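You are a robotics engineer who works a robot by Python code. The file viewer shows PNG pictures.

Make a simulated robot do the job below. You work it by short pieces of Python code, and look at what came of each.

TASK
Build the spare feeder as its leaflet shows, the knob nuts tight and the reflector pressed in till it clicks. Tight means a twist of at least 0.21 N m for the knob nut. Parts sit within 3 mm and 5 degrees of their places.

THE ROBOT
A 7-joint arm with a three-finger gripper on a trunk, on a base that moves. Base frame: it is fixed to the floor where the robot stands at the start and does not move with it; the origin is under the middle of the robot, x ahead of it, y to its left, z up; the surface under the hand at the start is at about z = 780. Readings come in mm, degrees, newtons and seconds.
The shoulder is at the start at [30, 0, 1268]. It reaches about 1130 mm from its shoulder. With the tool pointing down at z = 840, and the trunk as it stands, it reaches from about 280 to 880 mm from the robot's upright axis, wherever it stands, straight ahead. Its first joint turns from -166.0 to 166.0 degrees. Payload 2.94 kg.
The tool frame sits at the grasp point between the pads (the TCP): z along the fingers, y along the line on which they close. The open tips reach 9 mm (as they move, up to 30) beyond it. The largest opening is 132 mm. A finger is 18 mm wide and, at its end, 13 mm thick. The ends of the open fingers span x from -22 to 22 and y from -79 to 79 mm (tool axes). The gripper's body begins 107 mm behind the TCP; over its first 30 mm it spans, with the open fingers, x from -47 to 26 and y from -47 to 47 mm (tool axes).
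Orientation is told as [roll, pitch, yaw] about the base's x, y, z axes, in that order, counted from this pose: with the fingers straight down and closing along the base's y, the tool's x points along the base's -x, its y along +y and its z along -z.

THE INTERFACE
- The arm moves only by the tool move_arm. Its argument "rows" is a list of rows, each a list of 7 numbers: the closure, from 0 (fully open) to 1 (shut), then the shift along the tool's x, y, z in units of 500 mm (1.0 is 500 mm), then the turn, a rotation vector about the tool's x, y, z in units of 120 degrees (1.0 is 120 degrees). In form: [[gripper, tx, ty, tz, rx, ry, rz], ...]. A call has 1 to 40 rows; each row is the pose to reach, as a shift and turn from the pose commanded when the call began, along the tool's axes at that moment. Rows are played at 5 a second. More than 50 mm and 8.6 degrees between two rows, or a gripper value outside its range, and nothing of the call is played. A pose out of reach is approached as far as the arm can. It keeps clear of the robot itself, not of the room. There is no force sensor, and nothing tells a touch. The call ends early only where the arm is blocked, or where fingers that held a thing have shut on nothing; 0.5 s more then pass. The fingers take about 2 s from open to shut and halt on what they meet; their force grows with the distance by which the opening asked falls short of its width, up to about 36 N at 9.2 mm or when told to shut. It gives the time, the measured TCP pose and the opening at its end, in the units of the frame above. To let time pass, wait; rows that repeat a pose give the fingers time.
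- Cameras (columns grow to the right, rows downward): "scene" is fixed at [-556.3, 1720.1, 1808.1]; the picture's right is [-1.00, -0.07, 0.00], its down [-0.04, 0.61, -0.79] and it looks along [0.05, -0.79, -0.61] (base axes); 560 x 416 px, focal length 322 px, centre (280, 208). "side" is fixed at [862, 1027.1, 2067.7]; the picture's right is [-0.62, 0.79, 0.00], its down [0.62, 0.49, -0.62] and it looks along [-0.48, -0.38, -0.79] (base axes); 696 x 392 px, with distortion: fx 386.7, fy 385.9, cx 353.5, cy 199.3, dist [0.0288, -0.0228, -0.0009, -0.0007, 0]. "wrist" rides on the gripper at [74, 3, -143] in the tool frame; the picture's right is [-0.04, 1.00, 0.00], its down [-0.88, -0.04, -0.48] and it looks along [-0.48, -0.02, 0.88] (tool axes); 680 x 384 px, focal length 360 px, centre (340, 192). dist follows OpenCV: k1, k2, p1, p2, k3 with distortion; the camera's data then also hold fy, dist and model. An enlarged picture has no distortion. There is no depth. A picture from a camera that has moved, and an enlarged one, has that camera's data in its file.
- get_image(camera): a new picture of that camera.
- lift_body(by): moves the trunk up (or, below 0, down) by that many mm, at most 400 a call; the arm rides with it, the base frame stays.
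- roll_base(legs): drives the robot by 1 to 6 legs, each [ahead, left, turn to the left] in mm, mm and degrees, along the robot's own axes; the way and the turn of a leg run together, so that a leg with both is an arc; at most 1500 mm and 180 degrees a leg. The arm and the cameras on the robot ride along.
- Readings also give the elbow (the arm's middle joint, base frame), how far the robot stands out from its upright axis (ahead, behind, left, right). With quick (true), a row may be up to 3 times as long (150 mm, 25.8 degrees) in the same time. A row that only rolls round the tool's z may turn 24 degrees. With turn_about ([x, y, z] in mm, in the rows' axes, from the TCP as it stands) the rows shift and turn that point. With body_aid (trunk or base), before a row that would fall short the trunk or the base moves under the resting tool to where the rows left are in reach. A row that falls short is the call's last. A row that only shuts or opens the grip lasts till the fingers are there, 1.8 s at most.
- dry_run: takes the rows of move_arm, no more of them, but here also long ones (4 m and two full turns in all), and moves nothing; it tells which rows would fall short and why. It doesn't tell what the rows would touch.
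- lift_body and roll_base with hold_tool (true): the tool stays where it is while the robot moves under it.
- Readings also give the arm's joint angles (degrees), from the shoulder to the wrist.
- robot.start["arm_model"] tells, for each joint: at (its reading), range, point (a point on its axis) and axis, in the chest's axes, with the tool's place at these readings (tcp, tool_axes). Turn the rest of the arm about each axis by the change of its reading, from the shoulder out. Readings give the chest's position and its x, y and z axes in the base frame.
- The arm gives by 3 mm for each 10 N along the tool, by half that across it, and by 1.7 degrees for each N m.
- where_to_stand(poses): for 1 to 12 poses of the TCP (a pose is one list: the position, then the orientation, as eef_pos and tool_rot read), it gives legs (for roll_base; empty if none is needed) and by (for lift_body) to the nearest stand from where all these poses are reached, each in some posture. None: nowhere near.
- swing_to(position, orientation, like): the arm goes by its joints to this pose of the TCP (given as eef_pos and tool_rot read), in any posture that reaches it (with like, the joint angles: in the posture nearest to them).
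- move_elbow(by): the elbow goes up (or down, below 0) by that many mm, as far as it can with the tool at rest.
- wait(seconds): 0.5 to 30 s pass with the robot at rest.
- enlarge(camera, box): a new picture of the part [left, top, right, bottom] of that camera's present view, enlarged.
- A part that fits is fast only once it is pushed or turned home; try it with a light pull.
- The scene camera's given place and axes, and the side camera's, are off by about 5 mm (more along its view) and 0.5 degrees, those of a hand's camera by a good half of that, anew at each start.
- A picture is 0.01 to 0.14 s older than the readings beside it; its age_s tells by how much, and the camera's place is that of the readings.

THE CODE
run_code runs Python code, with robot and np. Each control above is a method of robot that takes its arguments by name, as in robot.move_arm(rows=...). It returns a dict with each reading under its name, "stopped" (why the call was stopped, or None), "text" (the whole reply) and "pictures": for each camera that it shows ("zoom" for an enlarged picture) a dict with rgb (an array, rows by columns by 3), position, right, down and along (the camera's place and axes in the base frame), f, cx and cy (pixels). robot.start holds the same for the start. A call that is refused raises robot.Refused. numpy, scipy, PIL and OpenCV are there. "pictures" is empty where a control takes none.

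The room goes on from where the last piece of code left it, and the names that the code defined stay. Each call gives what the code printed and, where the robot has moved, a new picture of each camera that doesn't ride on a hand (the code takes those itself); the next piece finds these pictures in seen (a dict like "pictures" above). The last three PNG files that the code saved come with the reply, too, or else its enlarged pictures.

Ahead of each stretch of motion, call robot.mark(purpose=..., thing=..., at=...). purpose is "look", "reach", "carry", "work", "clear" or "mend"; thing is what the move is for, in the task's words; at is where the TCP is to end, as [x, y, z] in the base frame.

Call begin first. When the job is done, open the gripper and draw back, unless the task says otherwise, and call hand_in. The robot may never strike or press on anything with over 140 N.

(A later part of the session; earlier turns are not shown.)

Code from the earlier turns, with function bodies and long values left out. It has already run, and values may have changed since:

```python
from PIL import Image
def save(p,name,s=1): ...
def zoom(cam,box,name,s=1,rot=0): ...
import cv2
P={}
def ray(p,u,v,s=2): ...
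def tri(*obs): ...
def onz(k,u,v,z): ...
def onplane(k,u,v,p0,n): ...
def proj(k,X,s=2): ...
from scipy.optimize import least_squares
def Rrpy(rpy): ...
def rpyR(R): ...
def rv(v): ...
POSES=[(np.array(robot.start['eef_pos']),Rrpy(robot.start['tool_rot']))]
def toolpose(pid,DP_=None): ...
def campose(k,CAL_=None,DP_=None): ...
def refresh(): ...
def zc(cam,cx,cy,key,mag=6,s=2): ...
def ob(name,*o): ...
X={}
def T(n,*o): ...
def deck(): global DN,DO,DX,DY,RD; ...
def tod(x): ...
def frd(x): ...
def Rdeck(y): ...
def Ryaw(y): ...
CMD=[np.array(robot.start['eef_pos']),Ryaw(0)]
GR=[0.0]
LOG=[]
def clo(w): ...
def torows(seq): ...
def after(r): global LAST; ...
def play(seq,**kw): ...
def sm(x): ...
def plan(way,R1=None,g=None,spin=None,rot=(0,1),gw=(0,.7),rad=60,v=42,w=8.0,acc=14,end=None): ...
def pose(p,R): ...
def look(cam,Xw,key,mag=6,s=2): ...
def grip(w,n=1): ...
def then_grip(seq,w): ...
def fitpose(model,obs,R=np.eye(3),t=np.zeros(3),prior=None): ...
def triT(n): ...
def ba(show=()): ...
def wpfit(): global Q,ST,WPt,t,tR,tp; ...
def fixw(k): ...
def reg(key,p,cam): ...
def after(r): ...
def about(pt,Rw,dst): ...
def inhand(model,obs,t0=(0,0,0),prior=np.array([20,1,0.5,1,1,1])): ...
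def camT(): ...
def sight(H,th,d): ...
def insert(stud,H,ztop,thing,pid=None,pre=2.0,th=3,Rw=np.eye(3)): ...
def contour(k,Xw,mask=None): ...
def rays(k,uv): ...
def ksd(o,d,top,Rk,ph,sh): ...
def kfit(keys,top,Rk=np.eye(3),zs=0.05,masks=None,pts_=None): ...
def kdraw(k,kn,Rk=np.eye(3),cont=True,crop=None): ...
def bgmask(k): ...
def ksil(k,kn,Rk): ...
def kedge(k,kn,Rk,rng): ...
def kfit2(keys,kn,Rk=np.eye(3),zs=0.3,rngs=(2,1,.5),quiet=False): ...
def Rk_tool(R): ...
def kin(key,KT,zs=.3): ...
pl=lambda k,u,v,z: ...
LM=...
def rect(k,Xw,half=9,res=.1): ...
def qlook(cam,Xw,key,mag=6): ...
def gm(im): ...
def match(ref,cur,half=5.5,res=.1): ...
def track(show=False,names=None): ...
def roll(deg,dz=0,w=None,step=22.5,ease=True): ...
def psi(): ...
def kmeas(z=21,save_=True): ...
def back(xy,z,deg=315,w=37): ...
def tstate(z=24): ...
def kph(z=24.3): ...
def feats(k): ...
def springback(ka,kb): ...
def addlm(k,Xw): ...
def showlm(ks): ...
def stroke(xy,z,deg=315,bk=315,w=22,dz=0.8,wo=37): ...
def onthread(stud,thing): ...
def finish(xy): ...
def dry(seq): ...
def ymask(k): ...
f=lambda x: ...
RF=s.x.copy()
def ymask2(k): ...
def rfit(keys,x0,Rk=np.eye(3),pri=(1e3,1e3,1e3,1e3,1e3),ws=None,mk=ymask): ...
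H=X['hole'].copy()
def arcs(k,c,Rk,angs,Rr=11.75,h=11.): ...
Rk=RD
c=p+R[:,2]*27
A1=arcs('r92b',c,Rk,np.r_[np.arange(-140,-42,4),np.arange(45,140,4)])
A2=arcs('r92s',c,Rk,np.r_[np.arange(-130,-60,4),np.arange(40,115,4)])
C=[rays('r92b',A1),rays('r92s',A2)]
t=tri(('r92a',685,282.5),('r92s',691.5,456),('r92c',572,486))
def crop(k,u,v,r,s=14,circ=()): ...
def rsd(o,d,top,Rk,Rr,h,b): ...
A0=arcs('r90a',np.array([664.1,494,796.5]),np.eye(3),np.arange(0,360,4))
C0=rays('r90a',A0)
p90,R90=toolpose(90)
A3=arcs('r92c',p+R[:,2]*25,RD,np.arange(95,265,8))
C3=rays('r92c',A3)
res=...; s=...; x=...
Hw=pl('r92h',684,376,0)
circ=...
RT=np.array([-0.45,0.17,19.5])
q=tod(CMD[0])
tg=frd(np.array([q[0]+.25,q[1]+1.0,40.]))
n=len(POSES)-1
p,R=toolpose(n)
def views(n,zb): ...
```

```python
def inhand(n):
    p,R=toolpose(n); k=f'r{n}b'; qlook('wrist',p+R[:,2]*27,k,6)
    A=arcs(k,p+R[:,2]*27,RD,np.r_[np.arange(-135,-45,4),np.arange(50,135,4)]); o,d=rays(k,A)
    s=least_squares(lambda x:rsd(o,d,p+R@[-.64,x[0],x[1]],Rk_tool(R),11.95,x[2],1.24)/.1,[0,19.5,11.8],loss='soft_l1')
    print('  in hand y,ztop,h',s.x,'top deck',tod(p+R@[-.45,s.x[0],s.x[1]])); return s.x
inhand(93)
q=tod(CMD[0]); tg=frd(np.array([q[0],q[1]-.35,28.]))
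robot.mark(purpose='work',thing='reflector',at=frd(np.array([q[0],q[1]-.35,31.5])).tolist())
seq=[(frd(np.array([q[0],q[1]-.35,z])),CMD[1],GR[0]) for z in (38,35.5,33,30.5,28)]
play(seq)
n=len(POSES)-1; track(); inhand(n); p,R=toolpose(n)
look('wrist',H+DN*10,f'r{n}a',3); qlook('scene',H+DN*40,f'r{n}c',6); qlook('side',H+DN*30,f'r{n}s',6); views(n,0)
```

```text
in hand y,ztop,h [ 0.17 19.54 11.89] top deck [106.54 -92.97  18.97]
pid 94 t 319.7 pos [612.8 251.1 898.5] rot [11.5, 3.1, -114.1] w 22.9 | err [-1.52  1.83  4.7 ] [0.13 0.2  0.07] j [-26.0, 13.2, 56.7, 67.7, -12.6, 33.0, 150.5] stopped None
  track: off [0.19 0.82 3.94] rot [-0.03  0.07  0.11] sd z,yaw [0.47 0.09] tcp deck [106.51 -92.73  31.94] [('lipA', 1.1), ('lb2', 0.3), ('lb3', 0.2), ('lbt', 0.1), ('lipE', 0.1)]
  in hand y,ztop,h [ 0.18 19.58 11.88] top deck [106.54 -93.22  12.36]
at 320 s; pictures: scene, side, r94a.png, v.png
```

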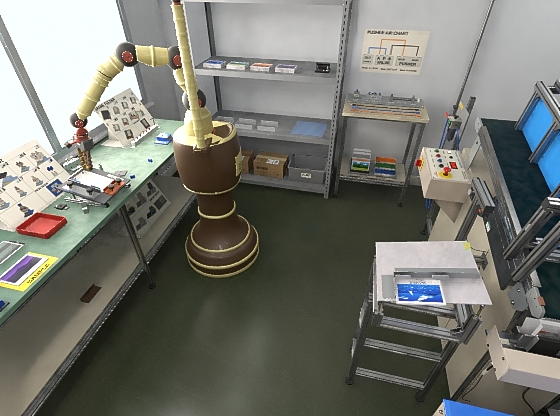

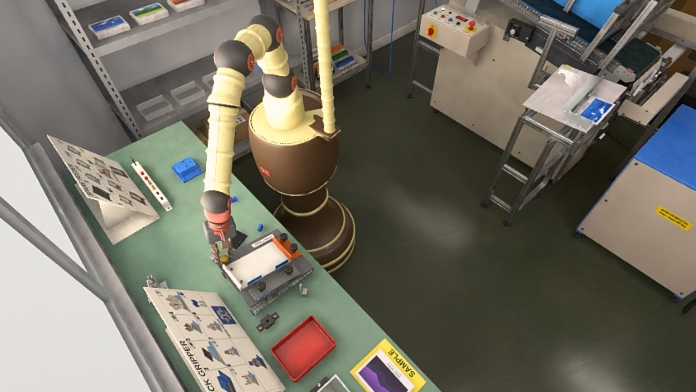

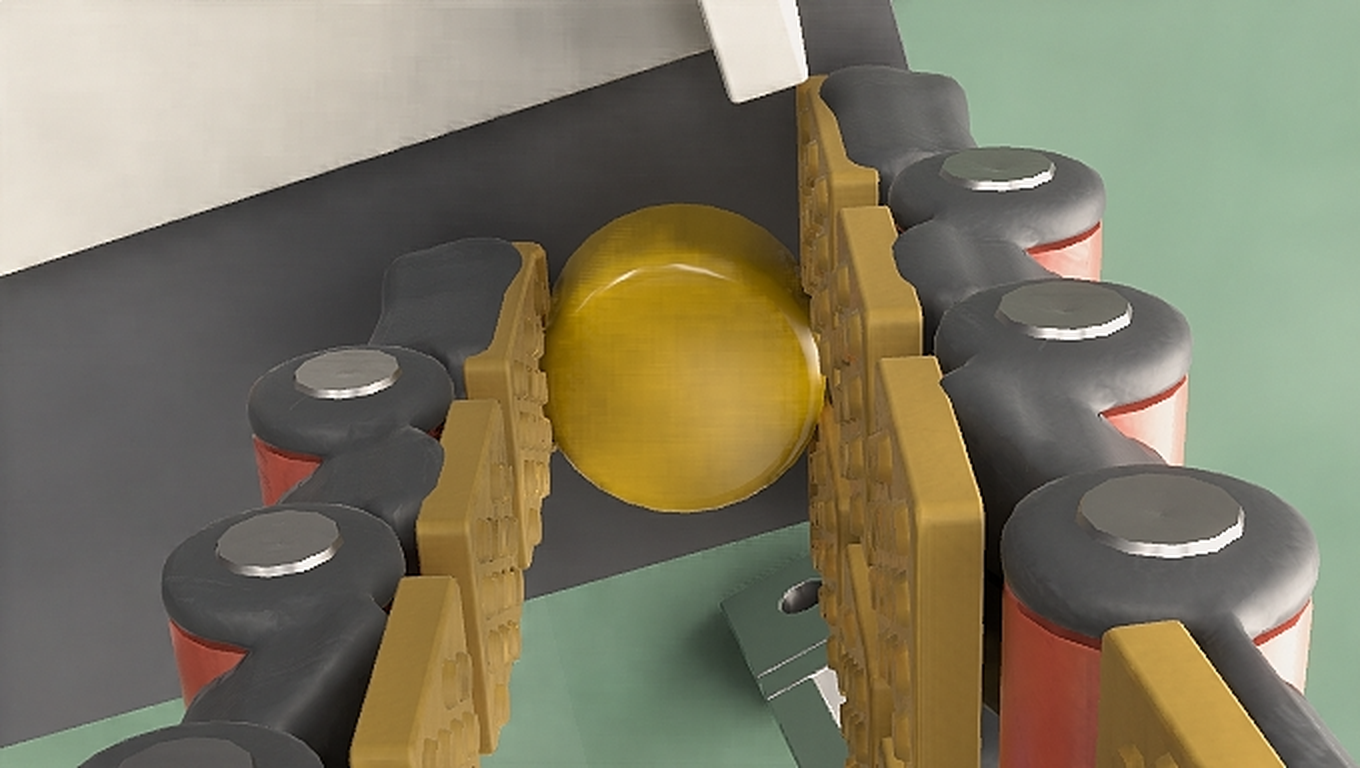

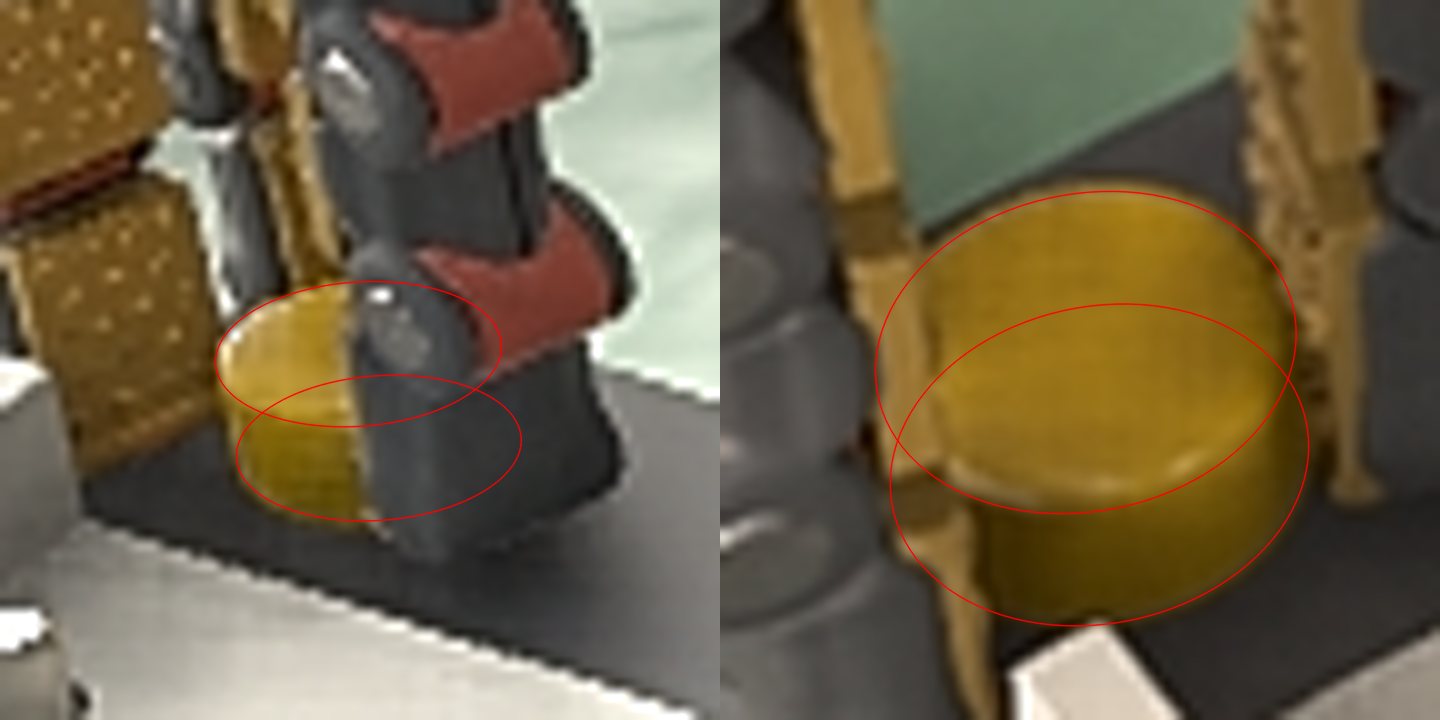

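```python
qlook('wrist',LM['lipE'],'r94l',6)
q=tod(CMD[0])
play([(frd(np.array([q[0],q[1],z])),CMD[1],GR[0]) for z in (26,23.5)])
n=len(POSES)-1; track(); inhand(n); p,R=toolpose(n)
qlook('wrist',LM['lipE'],f'r{n}l',6); qlook('scene',H+DN*40,f'r{n}c',6); qlook('side',H+DN*30,f'r{n}s',6); views(n,0)
def shift(k0,k1,Xw,r=14):
    """motion along DN (mm) of the patch at Xw between two same-box pictures of a fixed camera"""
    g=[cv2.cvtColor(np.asarray(P[k]['rgb']).astype('uint8'),cv2.COLOR_RGB2GRAY).astype('float32') for k in (k0,k1)]
    u,v=proj(k0,Xw,1).astype(int); W=np.array([[1,0,u-r],[0,1,v-r]],'float32')
    cc,W2=cv2.findTransformECC(g[0][v-r:v+r,u-r:u+r],g[1],W.copy(),cv2.MOTION_TRANSLATION,(3,200,1e-6),None,3)
    d=W2[:,2]-W[:,2]; e=proj(k0,Xw+DN,1)-proj(k0,Xw,1); return round(float(d@e/(e@e)),2),np.round(d,2),round(cc,2)
def moved(a,b):
    for c in 'cs': print(c,'head',shift(f'r{a}{c}',f'r{b}{c}',Hw+DN*12,12 if c=='c' else 20),'finger',shift(f'r{a}{c}',f'r{b}{c}',Hw+DN*45+CMD[1]@[9,-22,0]),'pin',shift(f'r{a}{c}',f'r{b}{c}',min((X['pin1'],X['pin2']),key=lambda a:np.linalg.norm(a-Hw))))
moved(94,95)
```

```text
pid 95 t 320.3 pos [612.9 251.1 898.5] rot [11.3, 3.1, -114.2] w 22.9 | err [-2.35  1.99  9.1 ] [ 0.21  0.38 -0.02] j [-25.9, 13.8, 56.4, 67.3, -12.3, 33.3, 150.2] stopped None
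  track: off [-0.45 -2.29  0.63] rot [-0.   -0.   -0.04] sd z,yaw [1.9  0.58] tcp deck [105.87 -95.85  24.13] [('lipA', 0.1), ('lipE', 0.9)]
  in hand y,ztop,h [ 0.15 19.58 11.87] top deck [105.9  -96.32   4.55]
c head (0.03, array([ 0.09, -0.05], dtype=float32), 0.99) finger (-0.05, array([-0.04,  0.05], dtype=float32), 0.98) pin (-0.05, array([0.06, 0.03], dtype=float32), 1.0)
s head (-0.04, array([-0.03,  0.05], dtype=float32), 0.99) finger (-0.01, array([-0.13,  0.02], dtype=float32), 0.99) pin (0.02, array([ 0.02, -0.02], dtype=float32), 1.0)
at 320 s; pictures: scene, side, v.png
```

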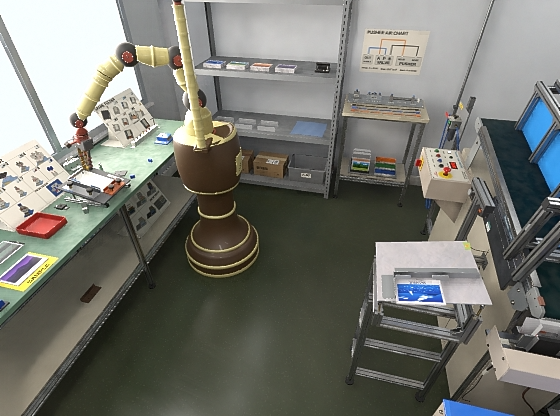

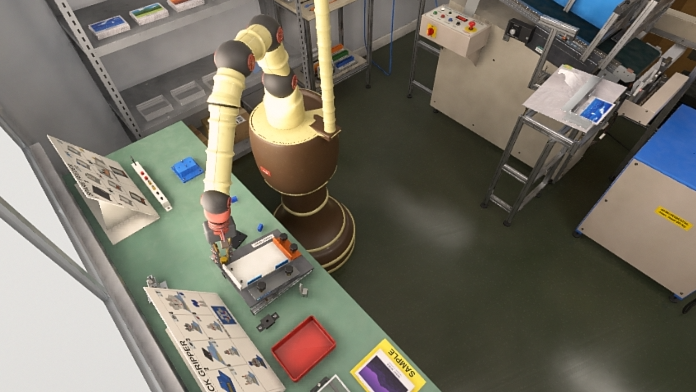

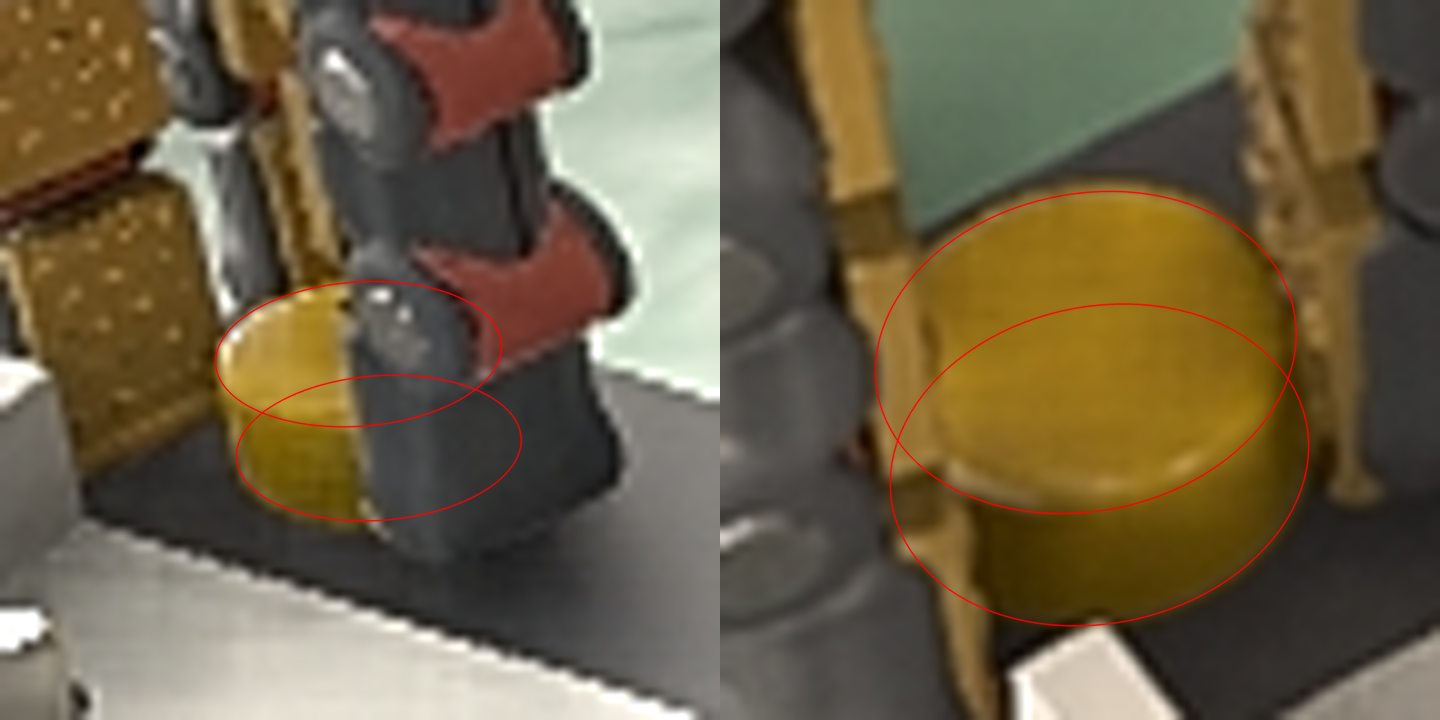

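```python
q=tod(CMD[0])
robot.mark(purpose='work',thing='reflector',at=frd(np.array([q[0],q[1],33.])).tolist())
play([(frd(np.array([q[0],q[1]+.3,z])),CMD[1],GR[0]) for z in (29,33,35)])
n=len(POSES)-1; track(); inhand(n); p,R=toolpose(n)
qlook('scene',H+DN*40,f'r{n}c',6); qlook('side',H+DN*30,f'r{n}s',6); views(n,0)
print([tod(POSES[i][0]) for i in range(92,n+1)])
moved(94,n)
```

```text
pid 96 t 321.1 pos [612.9 251.1 898.6] rot [11.4, 3.0, -114.3] w 22.9 | err [-0.02  1.28 -2.04] [ 0.08  0.33 -0.13] j [-26.0, 12.9, 56.7, 68.0, -12.5, 33.1, 150.4] stopped None
  track: off [ 0.4   0.83 -2.27] rot [-0.03  0.1   0.16] sd z,yaw [0.49 0.08] tcp deck [106.72 -92.42  32.73] [('lb1', 0.2), ('lb2', 0.2), ('lb3', 0.3), ('lbt', 0.1), ('lipE', 0.0)]
  in hand y,ztop,h [ 0.17 19.59 11.88] top deck [106.74 -92.91  13.14]
[array([106.07, -94.2 ,  81.87]), array([106.32, -93.2 ,  40.  ]), array([106.32, -93.55,  28.  ]), array([106.32, -93.55,  23.5 ]), array([106.32, -93.25,  35.  ])]
c head (0.08, array([ 0.07, -0.09], dtype=float32), 0.99) finger (-0.06, array([-0.14,  0.08], dtype=float32), 0.97) pin (-0.05, array([0.05, 0.04], dtype=float32), 1.0)
s head (-0.06, array([-0.05,  0.07], dtype=float32), 0.99) finger (-0.06, array([-0.19,  0.09], dtype=float32), 0.99) pin (0.03, array([ 0.03, -0.04], dtype=float32), 1.0)
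at 321 s; pictures: scene, side, v.png
```

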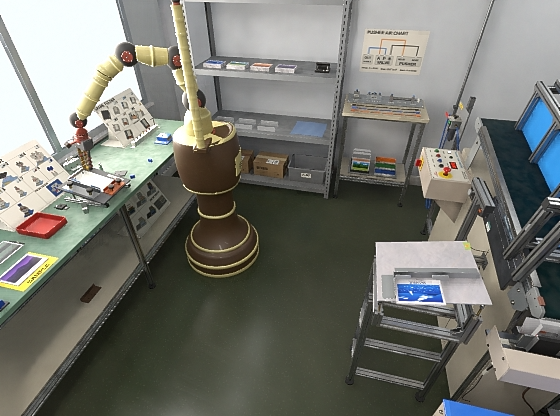

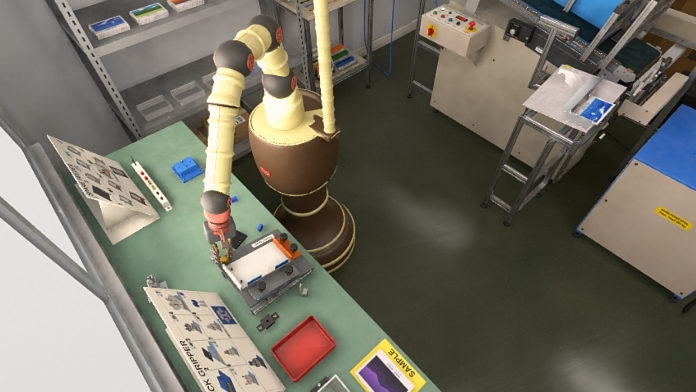

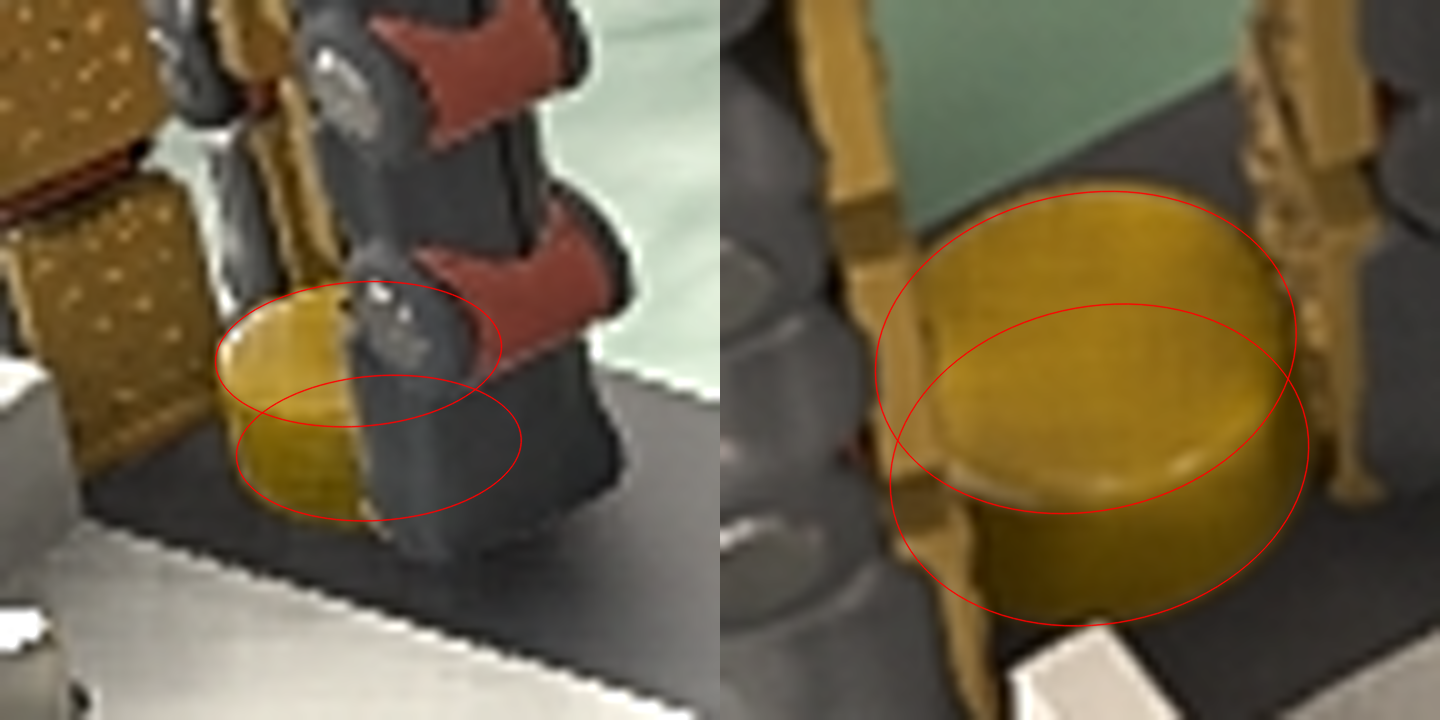

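```python
AM=robot.start['arm_model']; print(AM if len(str(AM))<1500 else str(AM)[:1500]); print(LAST['text'])
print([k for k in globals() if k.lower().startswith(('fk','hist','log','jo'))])
```

```text
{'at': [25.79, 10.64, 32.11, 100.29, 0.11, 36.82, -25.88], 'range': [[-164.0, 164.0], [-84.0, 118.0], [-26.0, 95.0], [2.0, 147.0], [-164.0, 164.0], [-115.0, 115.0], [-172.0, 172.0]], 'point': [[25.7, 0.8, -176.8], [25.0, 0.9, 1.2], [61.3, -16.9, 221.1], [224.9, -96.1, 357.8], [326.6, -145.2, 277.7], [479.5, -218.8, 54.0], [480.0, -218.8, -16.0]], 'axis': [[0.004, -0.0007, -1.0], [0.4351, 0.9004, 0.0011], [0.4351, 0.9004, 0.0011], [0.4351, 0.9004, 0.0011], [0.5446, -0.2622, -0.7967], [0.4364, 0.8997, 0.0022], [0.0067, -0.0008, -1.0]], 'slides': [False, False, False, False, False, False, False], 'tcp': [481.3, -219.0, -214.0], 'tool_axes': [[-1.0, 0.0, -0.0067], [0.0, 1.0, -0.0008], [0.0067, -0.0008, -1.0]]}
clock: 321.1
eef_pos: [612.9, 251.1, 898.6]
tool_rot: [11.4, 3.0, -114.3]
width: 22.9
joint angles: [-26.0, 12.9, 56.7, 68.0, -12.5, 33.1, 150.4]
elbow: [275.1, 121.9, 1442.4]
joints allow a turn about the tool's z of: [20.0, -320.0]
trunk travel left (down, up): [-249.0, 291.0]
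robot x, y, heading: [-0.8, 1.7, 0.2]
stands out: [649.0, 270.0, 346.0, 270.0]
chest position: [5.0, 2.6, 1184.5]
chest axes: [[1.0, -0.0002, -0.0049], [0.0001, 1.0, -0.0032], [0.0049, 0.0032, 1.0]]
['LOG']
at 321 s; pictures: none, as the robot has not moved
```

```python
print(type(LOG),len(LOG)); print(list(LAST.keys())); print(str(LOG[-1])[:300] if isinstance(LOG,list) else '')
def fk(j):
    t=np.array(AM['tcp'],float)
    for i in range(6,-1,-1):
        a=np.array(AM['axis'][i]); c=np.array(AM['point'][i]); t=c+rv(a/np.linalg.norm(a)*(j[i]-AM['at'][i]))@(t-c)
    return t
J={92:[-26.5,7.5,55.7,70.9,-11.8,36.3,150.0],93:[-26.2,12.1,56.7,68.4,-12.7,33.3,150.7],94:[-26.0,13.2,56.7,67.7,-12.6,33.0,150.5],95:[-25.9,13.8,56.4,67.3,-12.3,33.3,150.2],96:[-26.0,12.9,56.7,68.0,-12.5,33.1,150.4]}
CA=np.array([[1.0,-0.0002,-0.0049],[0.0001,1.0,-0.0032],[0.0049,0.0032,1.0]]).T
for k,j in J.items(): print(k,tod(np.array([5,2.6,1184.5])+CA@fk(j)))
```

```text
<class 'list'> 96
['stopped', 'text', 'clock', 'eef_pos', 'tool_rot', 'width', 'joint angles', 'elbow', "joints allow a turn about the tool's z of", 'trunk travel left (down, up)', 'robot x, y, heading', 'stands out', 'chest position', 'chest axes', 'pictures']
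(array([612.92, 249.82, 900.64]), array([[ 0.41,  0.89,  0.21],
       [ 0.91, -0.41, -0.04],
       [ 0.05,  0.2 , -0.98]]), array([612.9, 251.1, 898.6]), array([[ 0.41,  0.89,  0.2 ],
       [ 0.91, -0.41, -0.03],
       [ 0.05,  0.2 , -0.98]]), 22.9)
92 [103.33 -95.27  86.3 ]
93 [102.78 -93.2   43.53]
94 [104.07 -93.2   35.52]
95 [105.6  -92.61  33.74]
96 [102.79 -94.13  37.16]
at 321 s; pictures: none, as the robot has not moved
```

```python
q=tod(CMD[0])
play([(frd(np.array([q[0],q[1]+.3,36.4])),CMD[1],GR[0])])
n=len(POSES)-1; inhand(n)
qlook('scene',H+DN*40,f'r{n}c',6); qlook('side',H+DN*30,f'r{n}s',6)
print(tod(np.array(LAST['eef_pos'])),LAST['chest position'],tod(np.array(LAST['chest position'])+np.array(LAST['chest axes']).T@fk(LAST['joint angles'])))
moved(94,n)
```

```text
pid 97 t 321.9 pos [613.2 250.9 902.8] rot [11.5, 3.1, -114.2] w 22.9 | err [0.52 0.74 0.79] [ 0.13  0.2  -0.03] j [-26.1, 12.6, 56.5, 68.1, -12.6, 33.3, 150.6] stopped None
  in hand y,ztop,h [ 0.17 19.6  11.88] top deck [106.37 -93.43  16.8 ]
[106.87 -92.14  37.09] [4.4, 3.2, 1182.5] [103.67 -91.94  40.19]
c head (5.56, array([-2.5 , -4.54], dtype=float32), 0.96) finger (5.44, array([-2.6 , -4.54], dtype=float32), 0.95) pin (-0.01, array([0.03, 0.01], dtype=float32), 0.92)
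s head (3.68, array([-1.41, -3.75], dtype=float32), 0.87) finger (3.8, array([-1.15, -4.02], dtype=float32), 0.91) pin (0.12, array([ 0.  , -0.12], dtype=float32), 1.0)
at 322 s; pictures: scene, side, 1056_zoom.png, 1057_zoom.png, 1058_zoom.png
```

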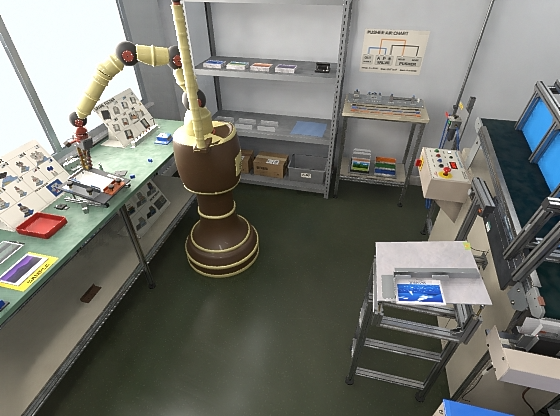

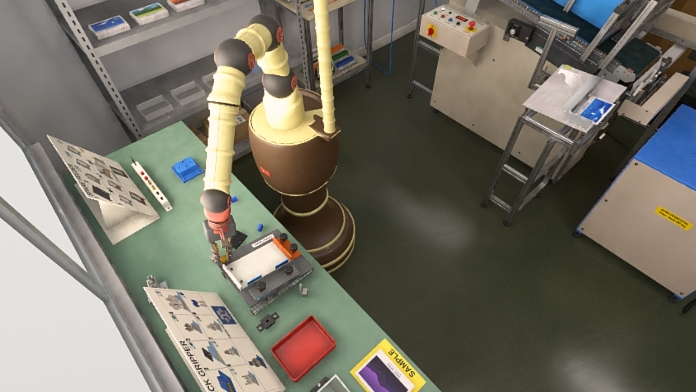

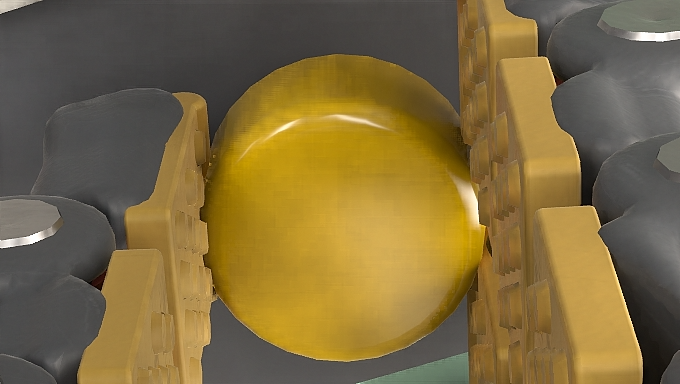

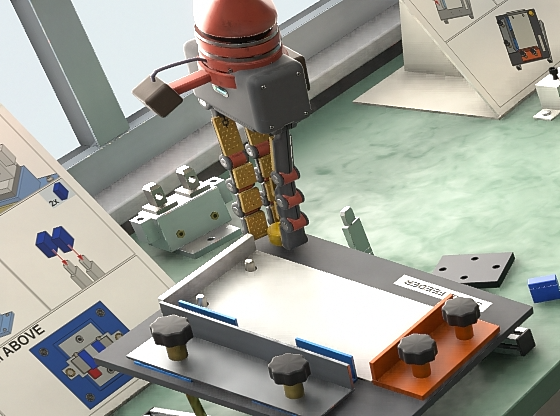

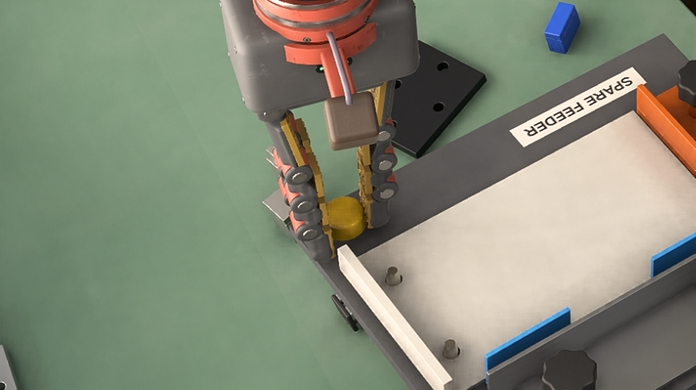

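```python
track(); p,R=toolpose(97); print('refl',tod(p+R@RT))
def avg(keys,new):
    P[new]=dict(P[keys[0]]); P[new]['rgb']=np.mean([np.asarray(P[k]['rgb']).astype(float) for k in keys],0)
avg(['r94c','r95c','r96c'],'ac'); avg(['r94s','r95s','r96s'],'as')
print([(P[k]['cx'],P[k]['cy'],P[k]['f']) for k in ('r92c','r94c','r92s','r94s')])
def holec(k):
    g=np.asarray(P[k]['rgb']).astype(float).mean(2); uv=proj(k,Hw,1); u,v=uv.astype(int); r=9
    a=g[v-6:v+7,u-r:u+r+1]; w=np.clip(np.median(a)-a-10,0,None); V,U=np.mgrid[v-6:v+7,u-r:u+r+1]+.5
    return np.array([(U*w).sum(),(V*w).sum()])/w.sum()-uv
print('scene hole offset px',holec('r92c'))
def move3(a,b,off):
    A=[];y=[]
    for c in 'cs':
        k=f'r{a}{c}'; Xw=off; d=shift(k,f'r{b}{c}',Xw,16)[1]; y+=list(d)
        A.append(np.stack([proj(k,Xw+e,1)-proj(k,Xw,1) for e in (DX,DY,DN)],1))
    A=np.vstack(A); x=np.linalg.lstsq(A,y,rcond=None)[0]; return x,A@x-y
for b in (95,96,97,93):
    try: print(b,move3(94,b,Hw+DN*40+CMD[1]@[9,-20,0]),move3(94,b,Hw+DN*40+CMD[1]@[22,18,0]))
    except Exception as e: print(b,'fail')
circ=[(Hw+DN*11.6,11.7,(255,0,0)),(Hw+DN*.4,11.7,(255,0,0))]
Image.fromarray(np.hstack([crop('ac',*proj('ac',Hw+DN*6),22,16,circ),crop('ac',*proj('ac',Hw+DN*6),22,16)])).save('a.png')
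Image.fromarray(np.hstack([crop('r92c',*proj('r92c',Hw),22,16,[(Hw,4.8,(0,255,0))]),crop('r90c',595,484,22,16)])).save('b.png')
look('side',RF[:3],'c',6)
```

```text
track: off [1.21 1.17 0.86] rot [-0.02  0.06  0.1 ] sd z,yaw [0.45 0.07] tcp deck [107.53 -91.78  37.26] [('lb1', 0.1), ('lipA', 1.2), ('lb2', 0.3), ('lb3', 0.2), ('lbt', 0.1), ('lipE', 0.0)]
refl [107.56 -92.27  17.77]
[(1421.0, 475.4, 1912.7), (1421.0, 475.4, 1912.7), (1119.1, -141.6, 2314.7), (1119.1, -141.6, 2314.7)]
scene hole offset px [0.12 0.17]
95 (array([ 0.08, -0.14, -0.13]), array([-0.,  0., -0., -0.])) (array([ 0.08, -0.  , -0.05]), array([ 0.  , -0.01,  0.  ,  0.  ]))
96 (array([ 0.11, -0.12, -0.14]), array([ 0.  , -0.01,  0.  ,  0.  ])) (array([ 0.14,  0.04, -0.09]), array([-0.,  0., -0., -0.]))
97 (array([0.93, 0.89, 5.25]), array([-0.02,  0.04, -0.01, -0.03])) (array([0.91, 0.78, 5.51]), array([-0.02,  0.03, -0.01, -0.02]))
93 (array([-0.11,  0.33,  6.87]), array([-0.02,  0.04, -0.01, -0.03])) (array([-0.19,  0.29,  6.88]), array([ 0.04, -0.07,  0.01,  0.05]))
at 322 s; pictures: a.png, b.png, c.png
```

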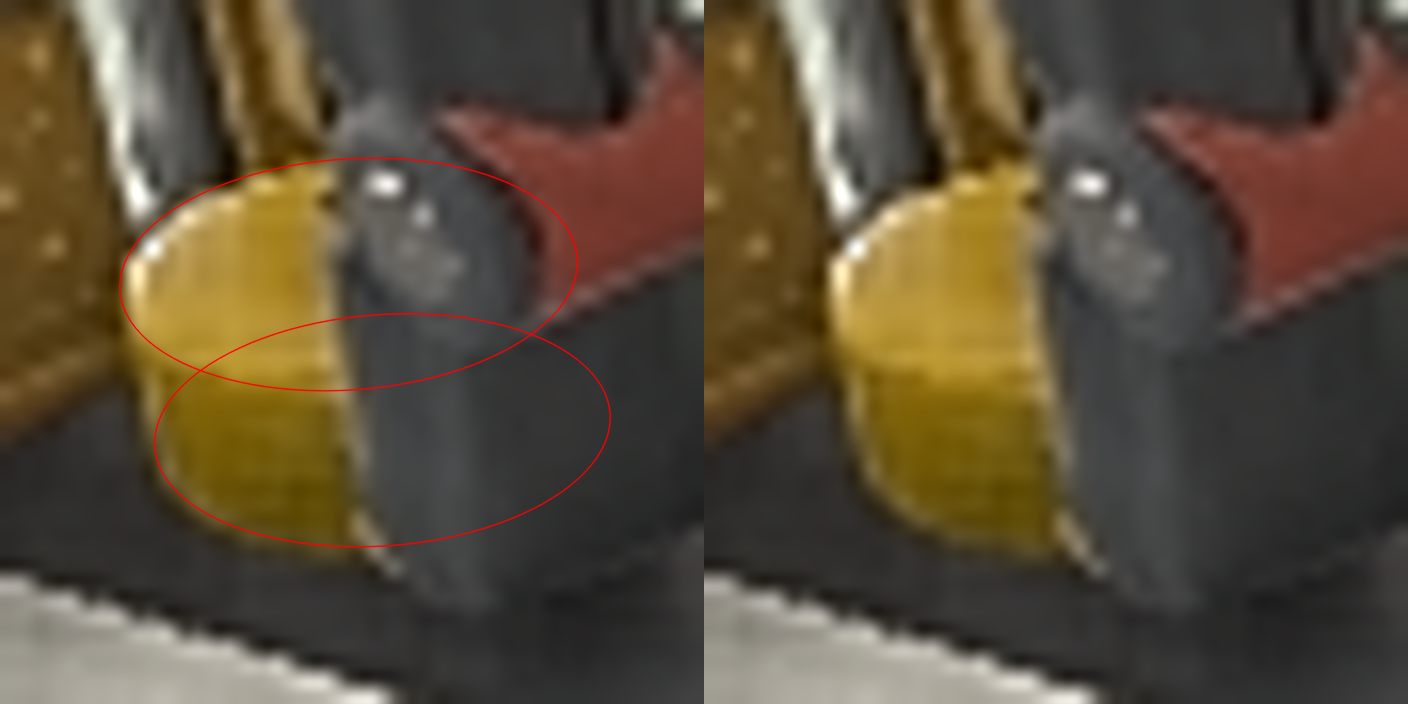

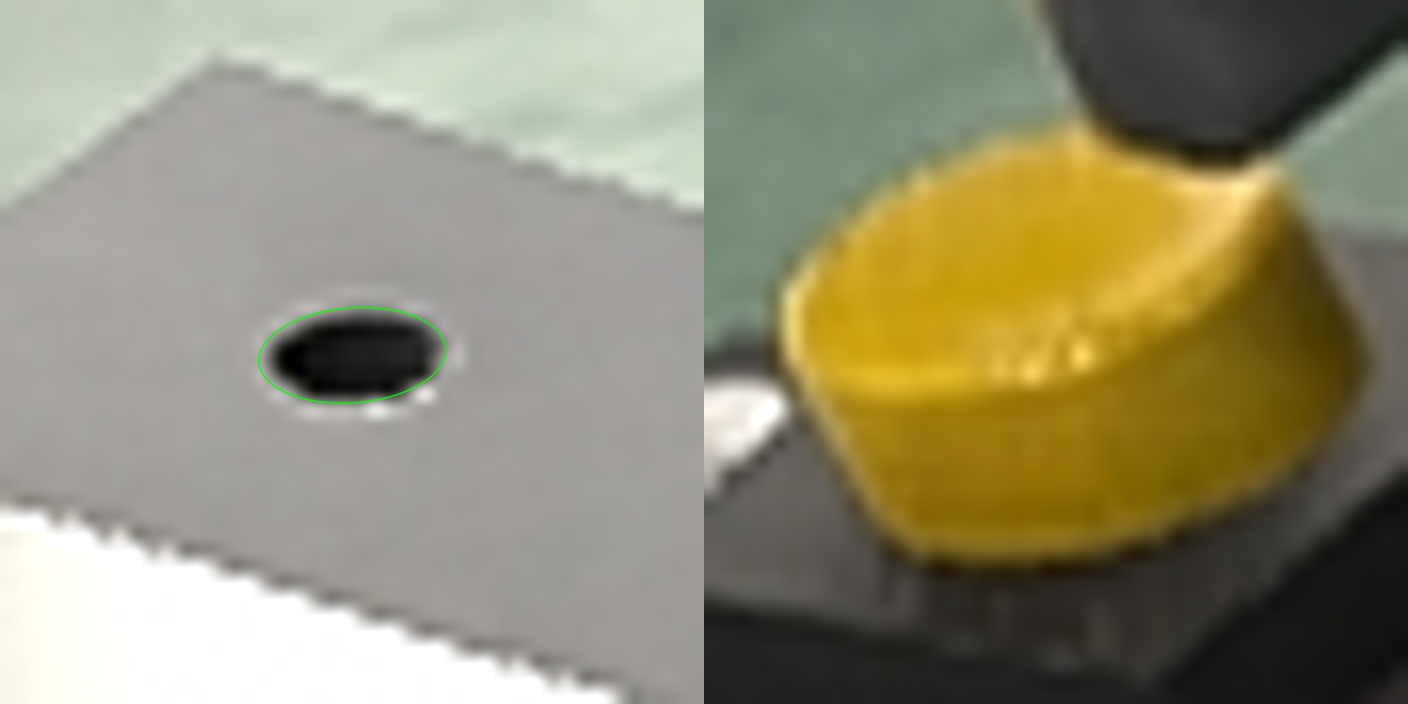

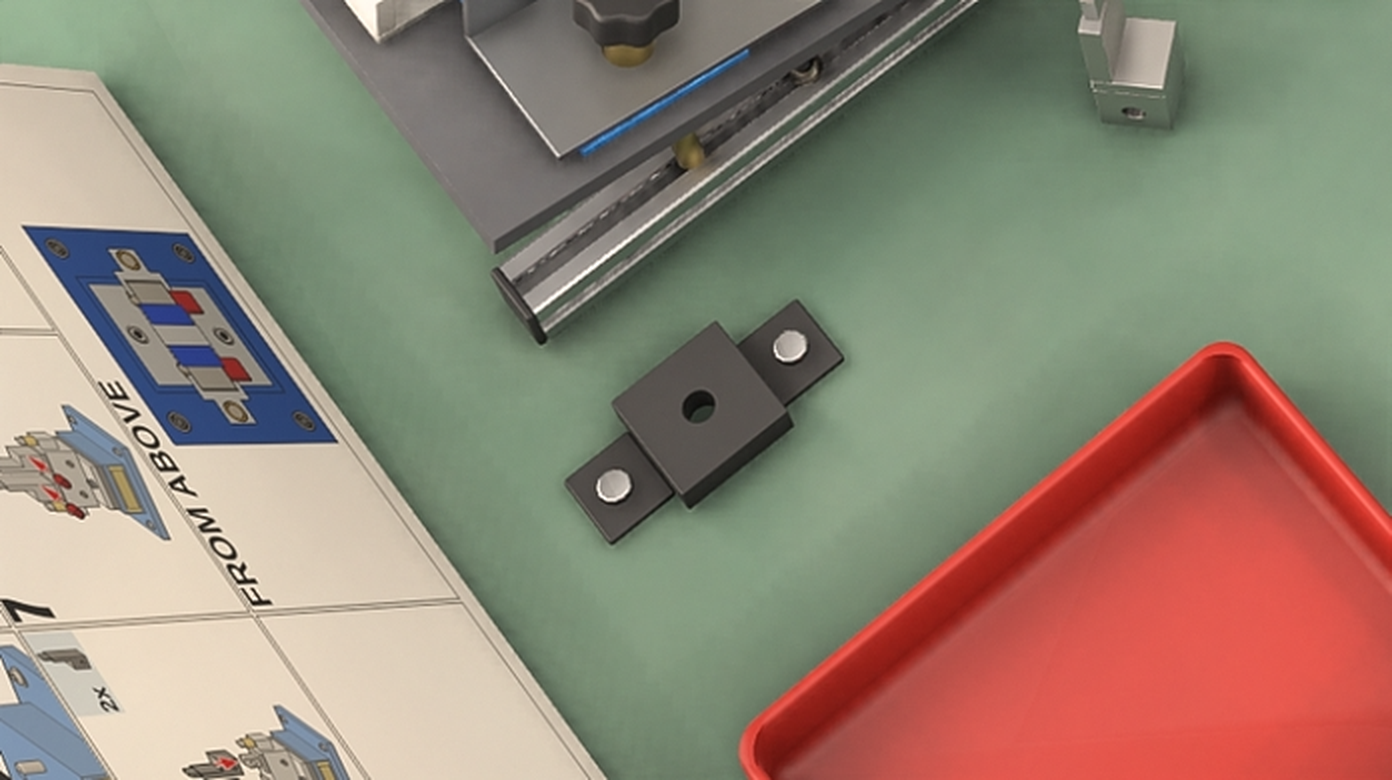

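```python
robot.mark(purpose='work',thing='reflector',at=frd(np.array([106.1,-93.7,31.8])).tolist())
play([(frd(np.array(x)),CMD[1],GR[0]) for x in ([106.3,-93.1,42],[106.2,-93.5,49],[106.1,-93.7,51],[106.1,-93.7,47],[106.1,-93.7,42.5],[106.1,-93.7,40])])
n=len(POSES)-1; track(); inhand(n)
qlook('scene',H+DN*40,f'r{n}c',6); qlook('side',H+DN*30,f'r{n}s',6)
F1=Hw+DN*40+CMD[1]@[9,-20,0]; F2=Hw+DN*40+CMD[1]@[22,18,0]
print('vs 93',move3(93,n,F1+DN*7),move3(93,n,F2+DN*7)); views(n,tod(toolpose(n)[0])[2]-31.8)
```

```text
pid 98 t 323.5 pos [612.1 250.4 905.1] rot [11.5, 3.1, -114.2] w 22.9 | err [ 0.5   0.81 -0.39] [ 0.13  0.2  -0.03] j [-26.1, 12.1, 56.5, 68.6, -12.7, 33.3, 150.6] stopped None
  track: off [ 0.59  0.5  -0.9 ] rot [-0.06  0.17  0.06] sd z,yaw [0.45 0.07] tcp deck [106.69 -93.2   39.1 ] [('lb1', 0.1), ('lipA', 1.1), ('cA', 0.7), ('lb2', 0.3), ('lb3', 0.2), ('lbt', 0.1), ('lipE', 0.1)]
  in hand y,ztop,h [ 0.17 19.61 11.87] top deck [106.69 -93.7   19.48]
vs 93 (array([ 0.08, -0.69,  0.57]), array([-0.03,  0.04, -0.01, -0.03])) (array([ 0.16, -0.73,  0.48]), array([-0.06,  0.1 , -0.02, -0.07]))
at 323 s; pictures: scene, side, v.png
```

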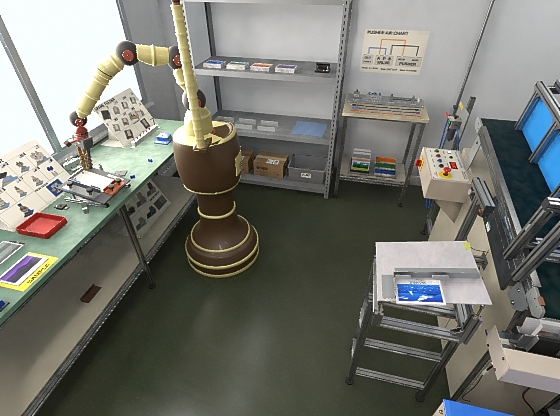

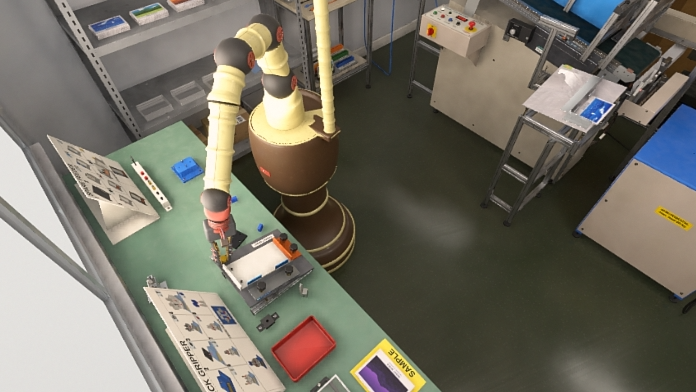

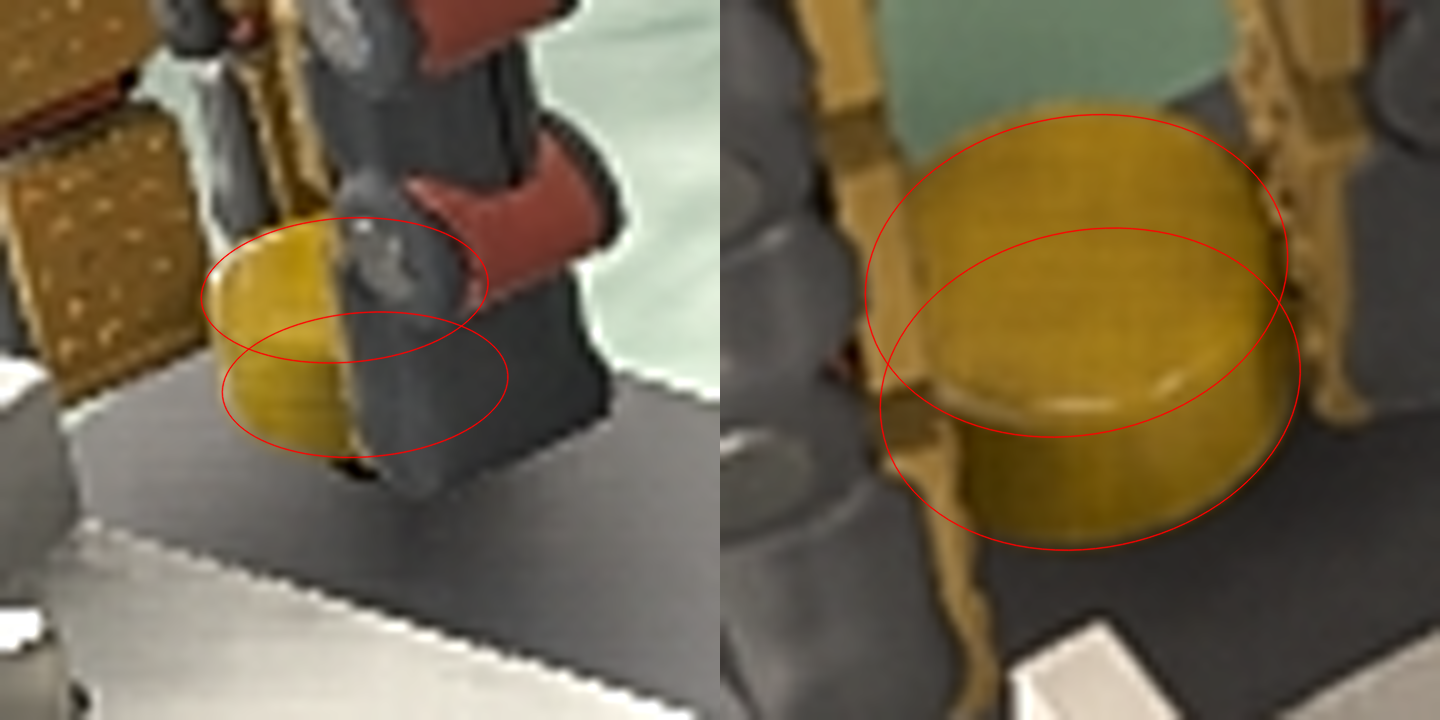

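```python
play([(frd(np.array([106.1,-93.5,z])),CMD[1],GR[0]) for z in (38,35.5,33,30,27,24)])
n=len(POSES)-1; inhand(n); qlook('scene',H+DN*40,f'r{n}c',6); qlook('side',H+DN*30,f'r{n}s',6)
m=move3(94,n,F1)[0]; print('vs first seat',m,move3(94,n,F2)[0]); views(n,0); NS=n
if abs(m[2])<.5:
    play([(frd(np.array([106.2,-93.3,z])),CMD[1],GR[0]) for z in (28.5,32,34.2)])
    n=len(POSES)-1; inhand(n); qlook('scene',H+DN*40,f'r{n}c',6); qlook('side',H+DN*30,f'r{n}s',6)
    print('under pull',move3(NS,n,F1)[0],move3(NS,n,F2)[0]); views(n,0)
```

```text
pid 99 t 324.9 pos [614.1 249.5 897.5] rot [11.4, 3.1, -114.2] w 22.9 | err [-0.84  0.28  7.66] [ 0.17  0.29 -0.03] j [-25.9, 13.8, 56.4, 67.5, -12.5, 33.1, 150.4] stopped None
  in hand y,ztop,h [ 0.17 19.63 11.88] top deck [106.15 -93.98   4.37]
vs first seat [ 0.01 -0.06 -0.05] [0.01 0.06 0.03]
pid 100 t 325.7 pos [614.1 249.5 897.6] rot [11.4, 3.0, -114.2] w 22.9 | err [ 1.14 -0.26 -2.23] [ 0.08  0.33 -0.03] j [-26.0, 13.1, 56.5, 68.1, -12.6, 33.0, 150.5] stopped None
  in hand y,ztop,h [ 0.17 19.62 11.86] top deck [106.25 -93.78  14.58]
under pull [ 0.01 -0.05 -0.05] [ 0.07  0.07 -0.06]
at 326 s; pictures: scene, side, v.png
```

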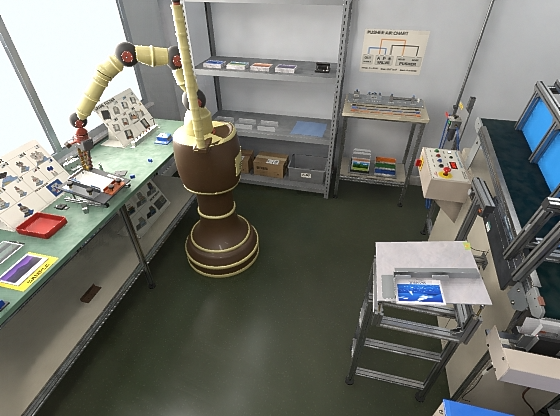

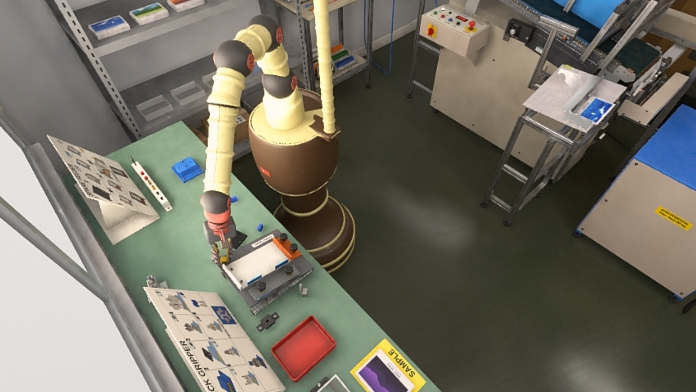

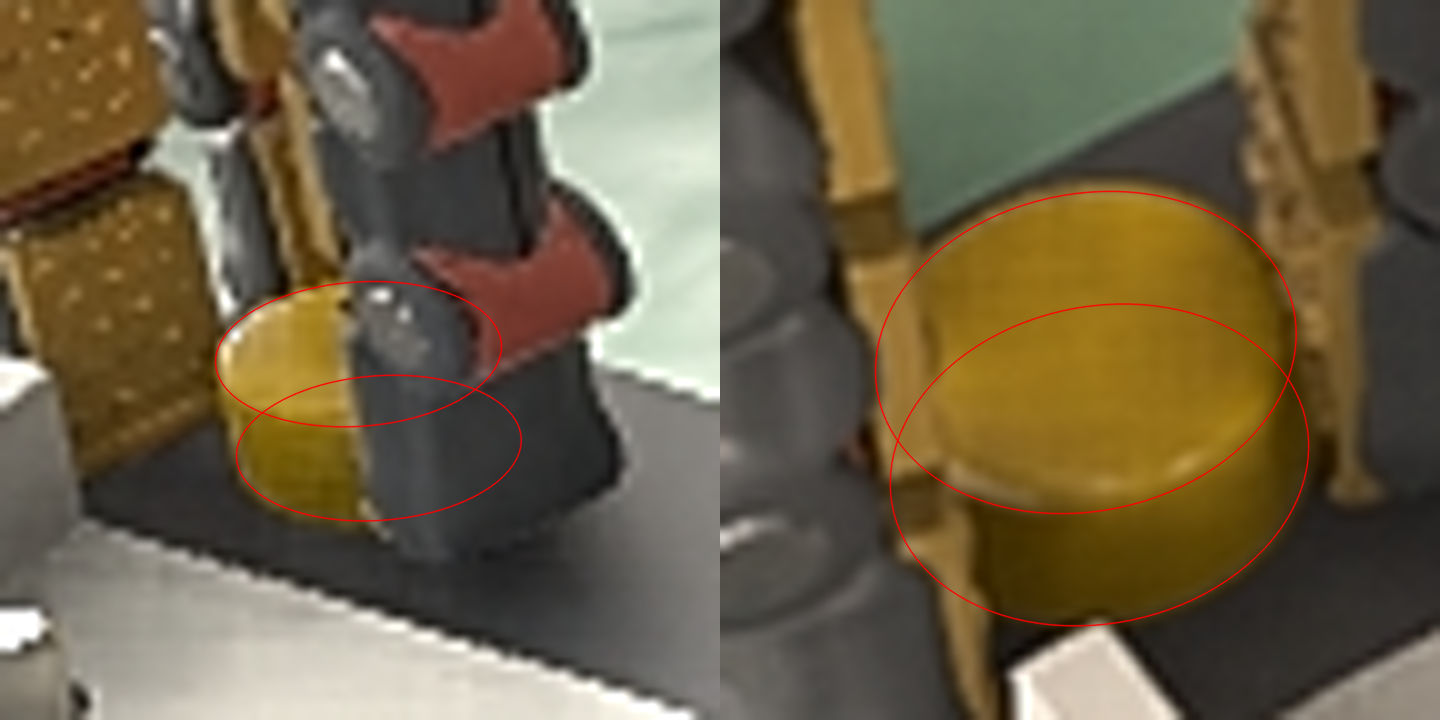

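```python
END=frd(np.array([70,-100,175.]))
robot.mark(purpose='clear',thing='reflector',at=END.tolist())
play(grip(36))
n=len(POSES)-1; track(); qlook('scene',H+DN*40,f'r{n}c',6); qlook('side',H+DN*30,f'r{n}s',6)
p,R=toolpose(n)
for off in ([20,-40,-112],[20,35,-112]):
    try: print('body',move3(100,n,p+R@np.array(off,float)))
    except Exception as e: print('fail',off)
print('head',shift('r100s',f'r{n}s',Hw+DN*12+R@[8,0,0],9))
views(n,0); look('wrist',H+DN*10,f'r{n}a',3)
```

```text
pid 101 t 326.7 pos [614.3 249.8 901.2] rot [11.7, 3.1, -114.2] w 36.3 | err [1.34 0.04 1.37] [ 0.05  0.01 -0.04] j [-26.1, 12.8, 56.6, 68.2, -12.9, 32.9, 150.7] stopped None
  track: off [ 1.08  0.46 -0.14] rot [-0.02  0.02  0.14] sd z,yaw [0.45 0.07] tcp deck [107.28 -92.84  34.06] [('lb1', 0.1), ('lipA', 1.0), ('lb2', 0.4), ('lb3', 0.2), ('lbt', 0.1), ('lipE', 0.1)]
body (array([-0.11, -1.04,  1.3 ]), array([-0.26,  0.47, -0.09, -0.33]))
body (array([ 0.22, -0.53,  2.32]), array([ 0.08, -0.13,  0.02,  0.09]))
head (0.06, array([-4.19,  0.44], dtype=float32), 0.96)
at 327 s; pictures: scene, side, v.png, r101a.png
```

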